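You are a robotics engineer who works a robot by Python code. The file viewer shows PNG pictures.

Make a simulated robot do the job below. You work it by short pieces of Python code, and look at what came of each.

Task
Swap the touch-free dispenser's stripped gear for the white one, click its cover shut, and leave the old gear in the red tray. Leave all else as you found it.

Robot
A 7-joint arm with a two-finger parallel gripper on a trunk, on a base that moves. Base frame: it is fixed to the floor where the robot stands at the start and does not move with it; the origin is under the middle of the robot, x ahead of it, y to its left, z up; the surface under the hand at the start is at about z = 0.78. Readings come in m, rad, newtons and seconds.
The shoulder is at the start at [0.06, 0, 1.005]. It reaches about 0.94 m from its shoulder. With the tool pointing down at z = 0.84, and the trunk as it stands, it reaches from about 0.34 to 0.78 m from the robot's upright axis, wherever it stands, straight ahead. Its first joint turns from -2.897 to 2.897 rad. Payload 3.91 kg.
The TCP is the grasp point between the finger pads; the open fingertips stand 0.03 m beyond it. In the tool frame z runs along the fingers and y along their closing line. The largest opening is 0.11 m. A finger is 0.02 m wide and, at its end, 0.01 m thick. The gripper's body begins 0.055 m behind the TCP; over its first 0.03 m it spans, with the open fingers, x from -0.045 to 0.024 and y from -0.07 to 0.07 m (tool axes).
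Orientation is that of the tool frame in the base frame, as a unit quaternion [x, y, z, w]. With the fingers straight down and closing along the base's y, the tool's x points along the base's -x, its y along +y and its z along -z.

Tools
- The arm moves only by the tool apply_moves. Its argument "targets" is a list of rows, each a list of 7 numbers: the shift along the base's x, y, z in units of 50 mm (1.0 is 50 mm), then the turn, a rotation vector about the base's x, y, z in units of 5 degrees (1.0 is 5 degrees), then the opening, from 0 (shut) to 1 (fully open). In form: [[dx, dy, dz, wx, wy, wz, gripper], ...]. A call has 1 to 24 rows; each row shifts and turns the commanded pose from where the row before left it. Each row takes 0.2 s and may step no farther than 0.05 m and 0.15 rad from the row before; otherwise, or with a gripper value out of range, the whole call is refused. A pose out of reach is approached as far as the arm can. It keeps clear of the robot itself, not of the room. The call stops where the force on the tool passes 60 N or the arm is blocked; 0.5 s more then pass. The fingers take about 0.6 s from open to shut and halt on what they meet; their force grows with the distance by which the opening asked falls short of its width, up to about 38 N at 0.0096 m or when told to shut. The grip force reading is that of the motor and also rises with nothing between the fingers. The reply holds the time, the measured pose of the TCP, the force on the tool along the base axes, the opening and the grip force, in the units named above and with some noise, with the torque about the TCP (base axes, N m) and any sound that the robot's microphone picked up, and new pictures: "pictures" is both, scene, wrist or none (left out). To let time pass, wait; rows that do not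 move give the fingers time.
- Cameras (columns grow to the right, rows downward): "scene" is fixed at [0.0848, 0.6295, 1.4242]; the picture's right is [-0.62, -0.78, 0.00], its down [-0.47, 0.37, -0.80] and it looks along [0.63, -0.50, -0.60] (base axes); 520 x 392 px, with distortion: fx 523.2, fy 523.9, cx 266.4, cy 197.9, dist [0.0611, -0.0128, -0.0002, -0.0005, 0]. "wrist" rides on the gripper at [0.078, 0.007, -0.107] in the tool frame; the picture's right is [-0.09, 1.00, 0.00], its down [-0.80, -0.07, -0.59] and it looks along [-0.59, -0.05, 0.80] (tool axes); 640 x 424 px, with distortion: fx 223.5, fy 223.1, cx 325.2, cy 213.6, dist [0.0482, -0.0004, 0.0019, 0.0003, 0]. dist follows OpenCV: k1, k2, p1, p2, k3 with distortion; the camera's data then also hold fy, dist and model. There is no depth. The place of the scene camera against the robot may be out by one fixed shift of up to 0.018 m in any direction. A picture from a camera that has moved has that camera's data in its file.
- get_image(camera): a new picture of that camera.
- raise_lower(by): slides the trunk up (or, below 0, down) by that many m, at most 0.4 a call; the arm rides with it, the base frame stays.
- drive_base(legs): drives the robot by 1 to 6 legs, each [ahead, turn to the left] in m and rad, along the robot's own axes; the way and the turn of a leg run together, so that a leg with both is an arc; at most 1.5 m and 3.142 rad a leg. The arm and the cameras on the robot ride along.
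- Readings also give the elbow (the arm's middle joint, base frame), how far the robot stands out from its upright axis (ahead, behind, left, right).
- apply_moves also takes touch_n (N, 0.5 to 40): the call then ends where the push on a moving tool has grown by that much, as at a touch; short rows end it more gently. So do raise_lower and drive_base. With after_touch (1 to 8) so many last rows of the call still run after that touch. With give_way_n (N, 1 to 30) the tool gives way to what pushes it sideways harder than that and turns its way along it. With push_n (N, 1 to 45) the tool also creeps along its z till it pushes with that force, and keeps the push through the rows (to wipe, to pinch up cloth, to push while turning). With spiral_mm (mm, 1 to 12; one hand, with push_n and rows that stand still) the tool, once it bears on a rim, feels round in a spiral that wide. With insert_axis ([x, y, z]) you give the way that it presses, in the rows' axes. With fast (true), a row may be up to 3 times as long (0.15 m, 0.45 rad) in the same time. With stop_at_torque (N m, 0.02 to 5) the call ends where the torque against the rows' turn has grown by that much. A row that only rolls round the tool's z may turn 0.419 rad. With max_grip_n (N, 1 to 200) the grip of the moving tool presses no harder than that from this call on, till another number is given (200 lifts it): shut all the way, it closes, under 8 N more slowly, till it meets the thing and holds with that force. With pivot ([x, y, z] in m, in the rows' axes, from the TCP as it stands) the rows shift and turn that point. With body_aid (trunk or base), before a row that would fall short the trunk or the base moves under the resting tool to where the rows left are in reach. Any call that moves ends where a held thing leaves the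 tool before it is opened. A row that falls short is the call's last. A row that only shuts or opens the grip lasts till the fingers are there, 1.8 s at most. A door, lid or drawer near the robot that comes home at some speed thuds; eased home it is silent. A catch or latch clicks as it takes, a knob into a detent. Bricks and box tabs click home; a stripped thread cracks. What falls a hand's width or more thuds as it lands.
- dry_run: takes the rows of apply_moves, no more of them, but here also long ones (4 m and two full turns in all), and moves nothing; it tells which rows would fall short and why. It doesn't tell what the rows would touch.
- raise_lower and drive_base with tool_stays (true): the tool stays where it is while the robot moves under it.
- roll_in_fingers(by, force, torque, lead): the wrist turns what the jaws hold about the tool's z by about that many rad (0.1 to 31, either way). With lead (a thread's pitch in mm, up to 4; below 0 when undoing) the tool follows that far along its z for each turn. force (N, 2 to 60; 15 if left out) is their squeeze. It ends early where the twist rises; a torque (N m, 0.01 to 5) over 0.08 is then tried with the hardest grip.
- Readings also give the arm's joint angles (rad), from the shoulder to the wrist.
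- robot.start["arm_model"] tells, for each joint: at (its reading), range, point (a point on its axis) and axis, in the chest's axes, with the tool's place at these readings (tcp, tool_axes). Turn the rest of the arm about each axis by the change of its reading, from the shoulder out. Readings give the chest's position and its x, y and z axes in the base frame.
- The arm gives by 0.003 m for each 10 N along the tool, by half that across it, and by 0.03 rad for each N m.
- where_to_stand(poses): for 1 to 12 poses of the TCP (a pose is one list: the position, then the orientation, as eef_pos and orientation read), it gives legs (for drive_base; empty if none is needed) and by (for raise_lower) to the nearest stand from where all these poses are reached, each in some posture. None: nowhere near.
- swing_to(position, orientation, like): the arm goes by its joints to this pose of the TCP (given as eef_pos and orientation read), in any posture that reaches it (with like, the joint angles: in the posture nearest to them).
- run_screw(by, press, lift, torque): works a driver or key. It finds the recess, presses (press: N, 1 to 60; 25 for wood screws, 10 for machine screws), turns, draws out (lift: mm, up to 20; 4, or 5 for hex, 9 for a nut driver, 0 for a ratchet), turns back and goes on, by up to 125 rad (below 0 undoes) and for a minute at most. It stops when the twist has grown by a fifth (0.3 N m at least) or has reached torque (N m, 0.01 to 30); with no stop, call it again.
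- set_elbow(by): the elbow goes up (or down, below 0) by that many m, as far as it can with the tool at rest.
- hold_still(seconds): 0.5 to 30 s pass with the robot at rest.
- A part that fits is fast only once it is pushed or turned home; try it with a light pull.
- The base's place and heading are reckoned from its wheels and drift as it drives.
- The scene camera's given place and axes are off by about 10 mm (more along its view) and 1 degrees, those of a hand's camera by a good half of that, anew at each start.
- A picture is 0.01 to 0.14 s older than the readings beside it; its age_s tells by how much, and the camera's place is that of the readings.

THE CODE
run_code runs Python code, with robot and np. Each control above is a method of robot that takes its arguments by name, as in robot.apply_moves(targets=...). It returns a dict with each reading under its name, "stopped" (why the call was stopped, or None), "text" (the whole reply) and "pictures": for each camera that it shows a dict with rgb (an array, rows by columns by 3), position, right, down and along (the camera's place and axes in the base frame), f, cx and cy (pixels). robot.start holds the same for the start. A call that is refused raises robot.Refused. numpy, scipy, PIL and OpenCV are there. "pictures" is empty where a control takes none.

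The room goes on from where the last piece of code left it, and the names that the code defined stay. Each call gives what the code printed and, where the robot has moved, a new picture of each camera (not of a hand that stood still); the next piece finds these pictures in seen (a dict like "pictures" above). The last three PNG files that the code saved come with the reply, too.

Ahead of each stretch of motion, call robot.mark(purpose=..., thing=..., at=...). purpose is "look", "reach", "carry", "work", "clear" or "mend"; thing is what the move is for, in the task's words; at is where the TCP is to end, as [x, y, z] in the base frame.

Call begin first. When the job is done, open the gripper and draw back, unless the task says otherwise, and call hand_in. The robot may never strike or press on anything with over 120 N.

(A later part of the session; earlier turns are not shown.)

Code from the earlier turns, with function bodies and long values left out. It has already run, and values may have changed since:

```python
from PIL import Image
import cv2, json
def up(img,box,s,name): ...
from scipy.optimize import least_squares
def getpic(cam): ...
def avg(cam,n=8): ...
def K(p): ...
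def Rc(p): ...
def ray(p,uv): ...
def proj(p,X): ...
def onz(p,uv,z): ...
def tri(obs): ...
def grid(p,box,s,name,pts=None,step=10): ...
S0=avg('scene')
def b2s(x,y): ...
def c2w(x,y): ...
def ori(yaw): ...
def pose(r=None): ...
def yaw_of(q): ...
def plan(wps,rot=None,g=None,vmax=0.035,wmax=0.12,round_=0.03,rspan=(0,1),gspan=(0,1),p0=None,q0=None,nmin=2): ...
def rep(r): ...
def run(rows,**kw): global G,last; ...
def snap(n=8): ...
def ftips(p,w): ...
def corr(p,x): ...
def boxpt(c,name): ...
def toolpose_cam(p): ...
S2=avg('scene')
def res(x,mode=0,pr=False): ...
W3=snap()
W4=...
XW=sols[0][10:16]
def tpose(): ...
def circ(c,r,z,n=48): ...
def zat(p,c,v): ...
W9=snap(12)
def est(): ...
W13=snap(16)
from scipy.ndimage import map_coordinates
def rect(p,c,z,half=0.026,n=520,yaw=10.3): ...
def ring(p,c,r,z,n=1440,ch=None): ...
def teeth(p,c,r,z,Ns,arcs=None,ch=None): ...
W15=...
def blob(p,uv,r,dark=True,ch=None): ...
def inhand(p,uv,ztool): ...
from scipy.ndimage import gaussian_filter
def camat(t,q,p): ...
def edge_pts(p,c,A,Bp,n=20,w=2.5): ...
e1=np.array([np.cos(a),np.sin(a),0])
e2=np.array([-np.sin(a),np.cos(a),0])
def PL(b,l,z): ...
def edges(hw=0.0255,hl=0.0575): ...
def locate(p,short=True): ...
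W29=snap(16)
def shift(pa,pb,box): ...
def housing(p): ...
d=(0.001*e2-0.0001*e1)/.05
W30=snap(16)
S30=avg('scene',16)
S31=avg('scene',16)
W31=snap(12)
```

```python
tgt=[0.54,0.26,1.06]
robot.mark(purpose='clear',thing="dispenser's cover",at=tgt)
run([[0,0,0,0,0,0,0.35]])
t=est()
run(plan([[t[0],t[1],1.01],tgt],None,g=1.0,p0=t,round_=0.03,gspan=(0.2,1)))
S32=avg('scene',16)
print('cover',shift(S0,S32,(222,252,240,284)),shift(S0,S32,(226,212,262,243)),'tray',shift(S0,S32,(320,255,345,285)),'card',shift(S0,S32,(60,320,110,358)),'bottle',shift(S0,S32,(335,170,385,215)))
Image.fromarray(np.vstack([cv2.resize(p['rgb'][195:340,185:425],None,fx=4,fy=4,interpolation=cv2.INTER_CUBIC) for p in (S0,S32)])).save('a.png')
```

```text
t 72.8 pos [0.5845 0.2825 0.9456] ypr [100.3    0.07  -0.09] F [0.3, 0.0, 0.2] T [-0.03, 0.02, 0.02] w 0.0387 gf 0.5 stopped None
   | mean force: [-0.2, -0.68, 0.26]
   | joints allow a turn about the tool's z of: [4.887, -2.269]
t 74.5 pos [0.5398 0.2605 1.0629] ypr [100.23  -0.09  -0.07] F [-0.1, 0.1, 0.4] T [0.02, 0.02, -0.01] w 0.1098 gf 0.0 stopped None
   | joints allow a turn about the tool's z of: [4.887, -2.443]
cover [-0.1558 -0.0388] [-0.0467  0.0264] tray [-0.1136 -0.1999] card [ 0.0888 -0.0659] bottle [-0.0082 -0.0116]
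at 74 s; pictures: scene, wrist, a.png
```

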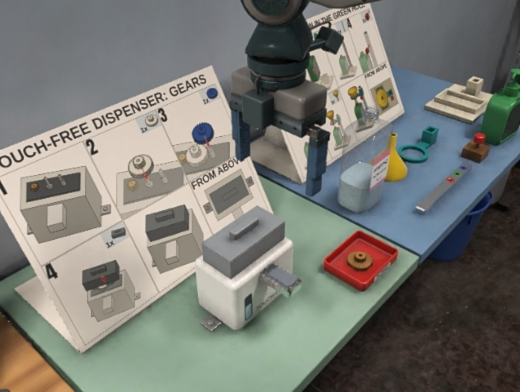

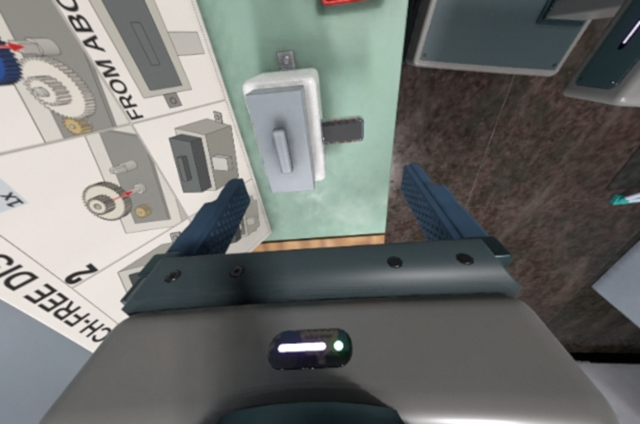

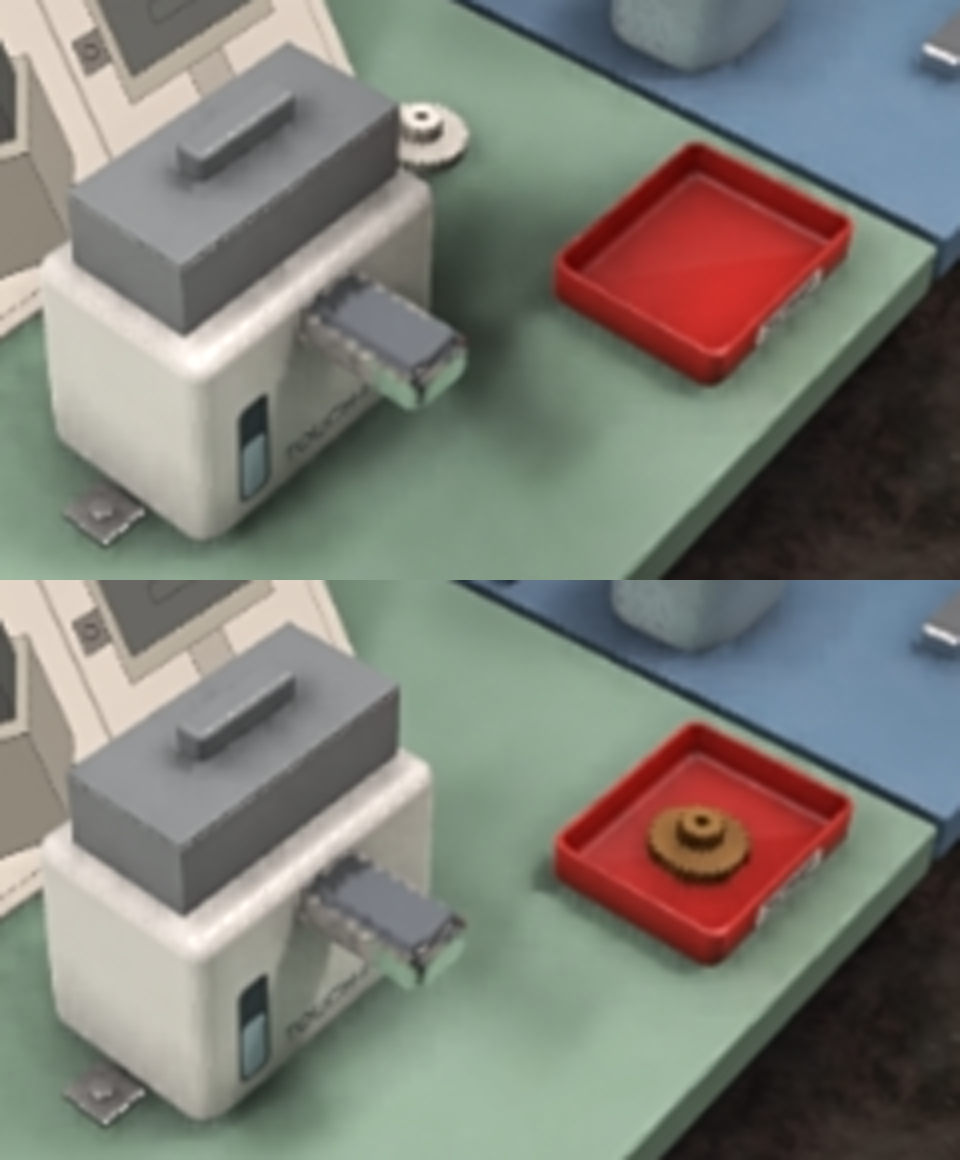

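Request:
hand_in()

```text
Handed in.
```

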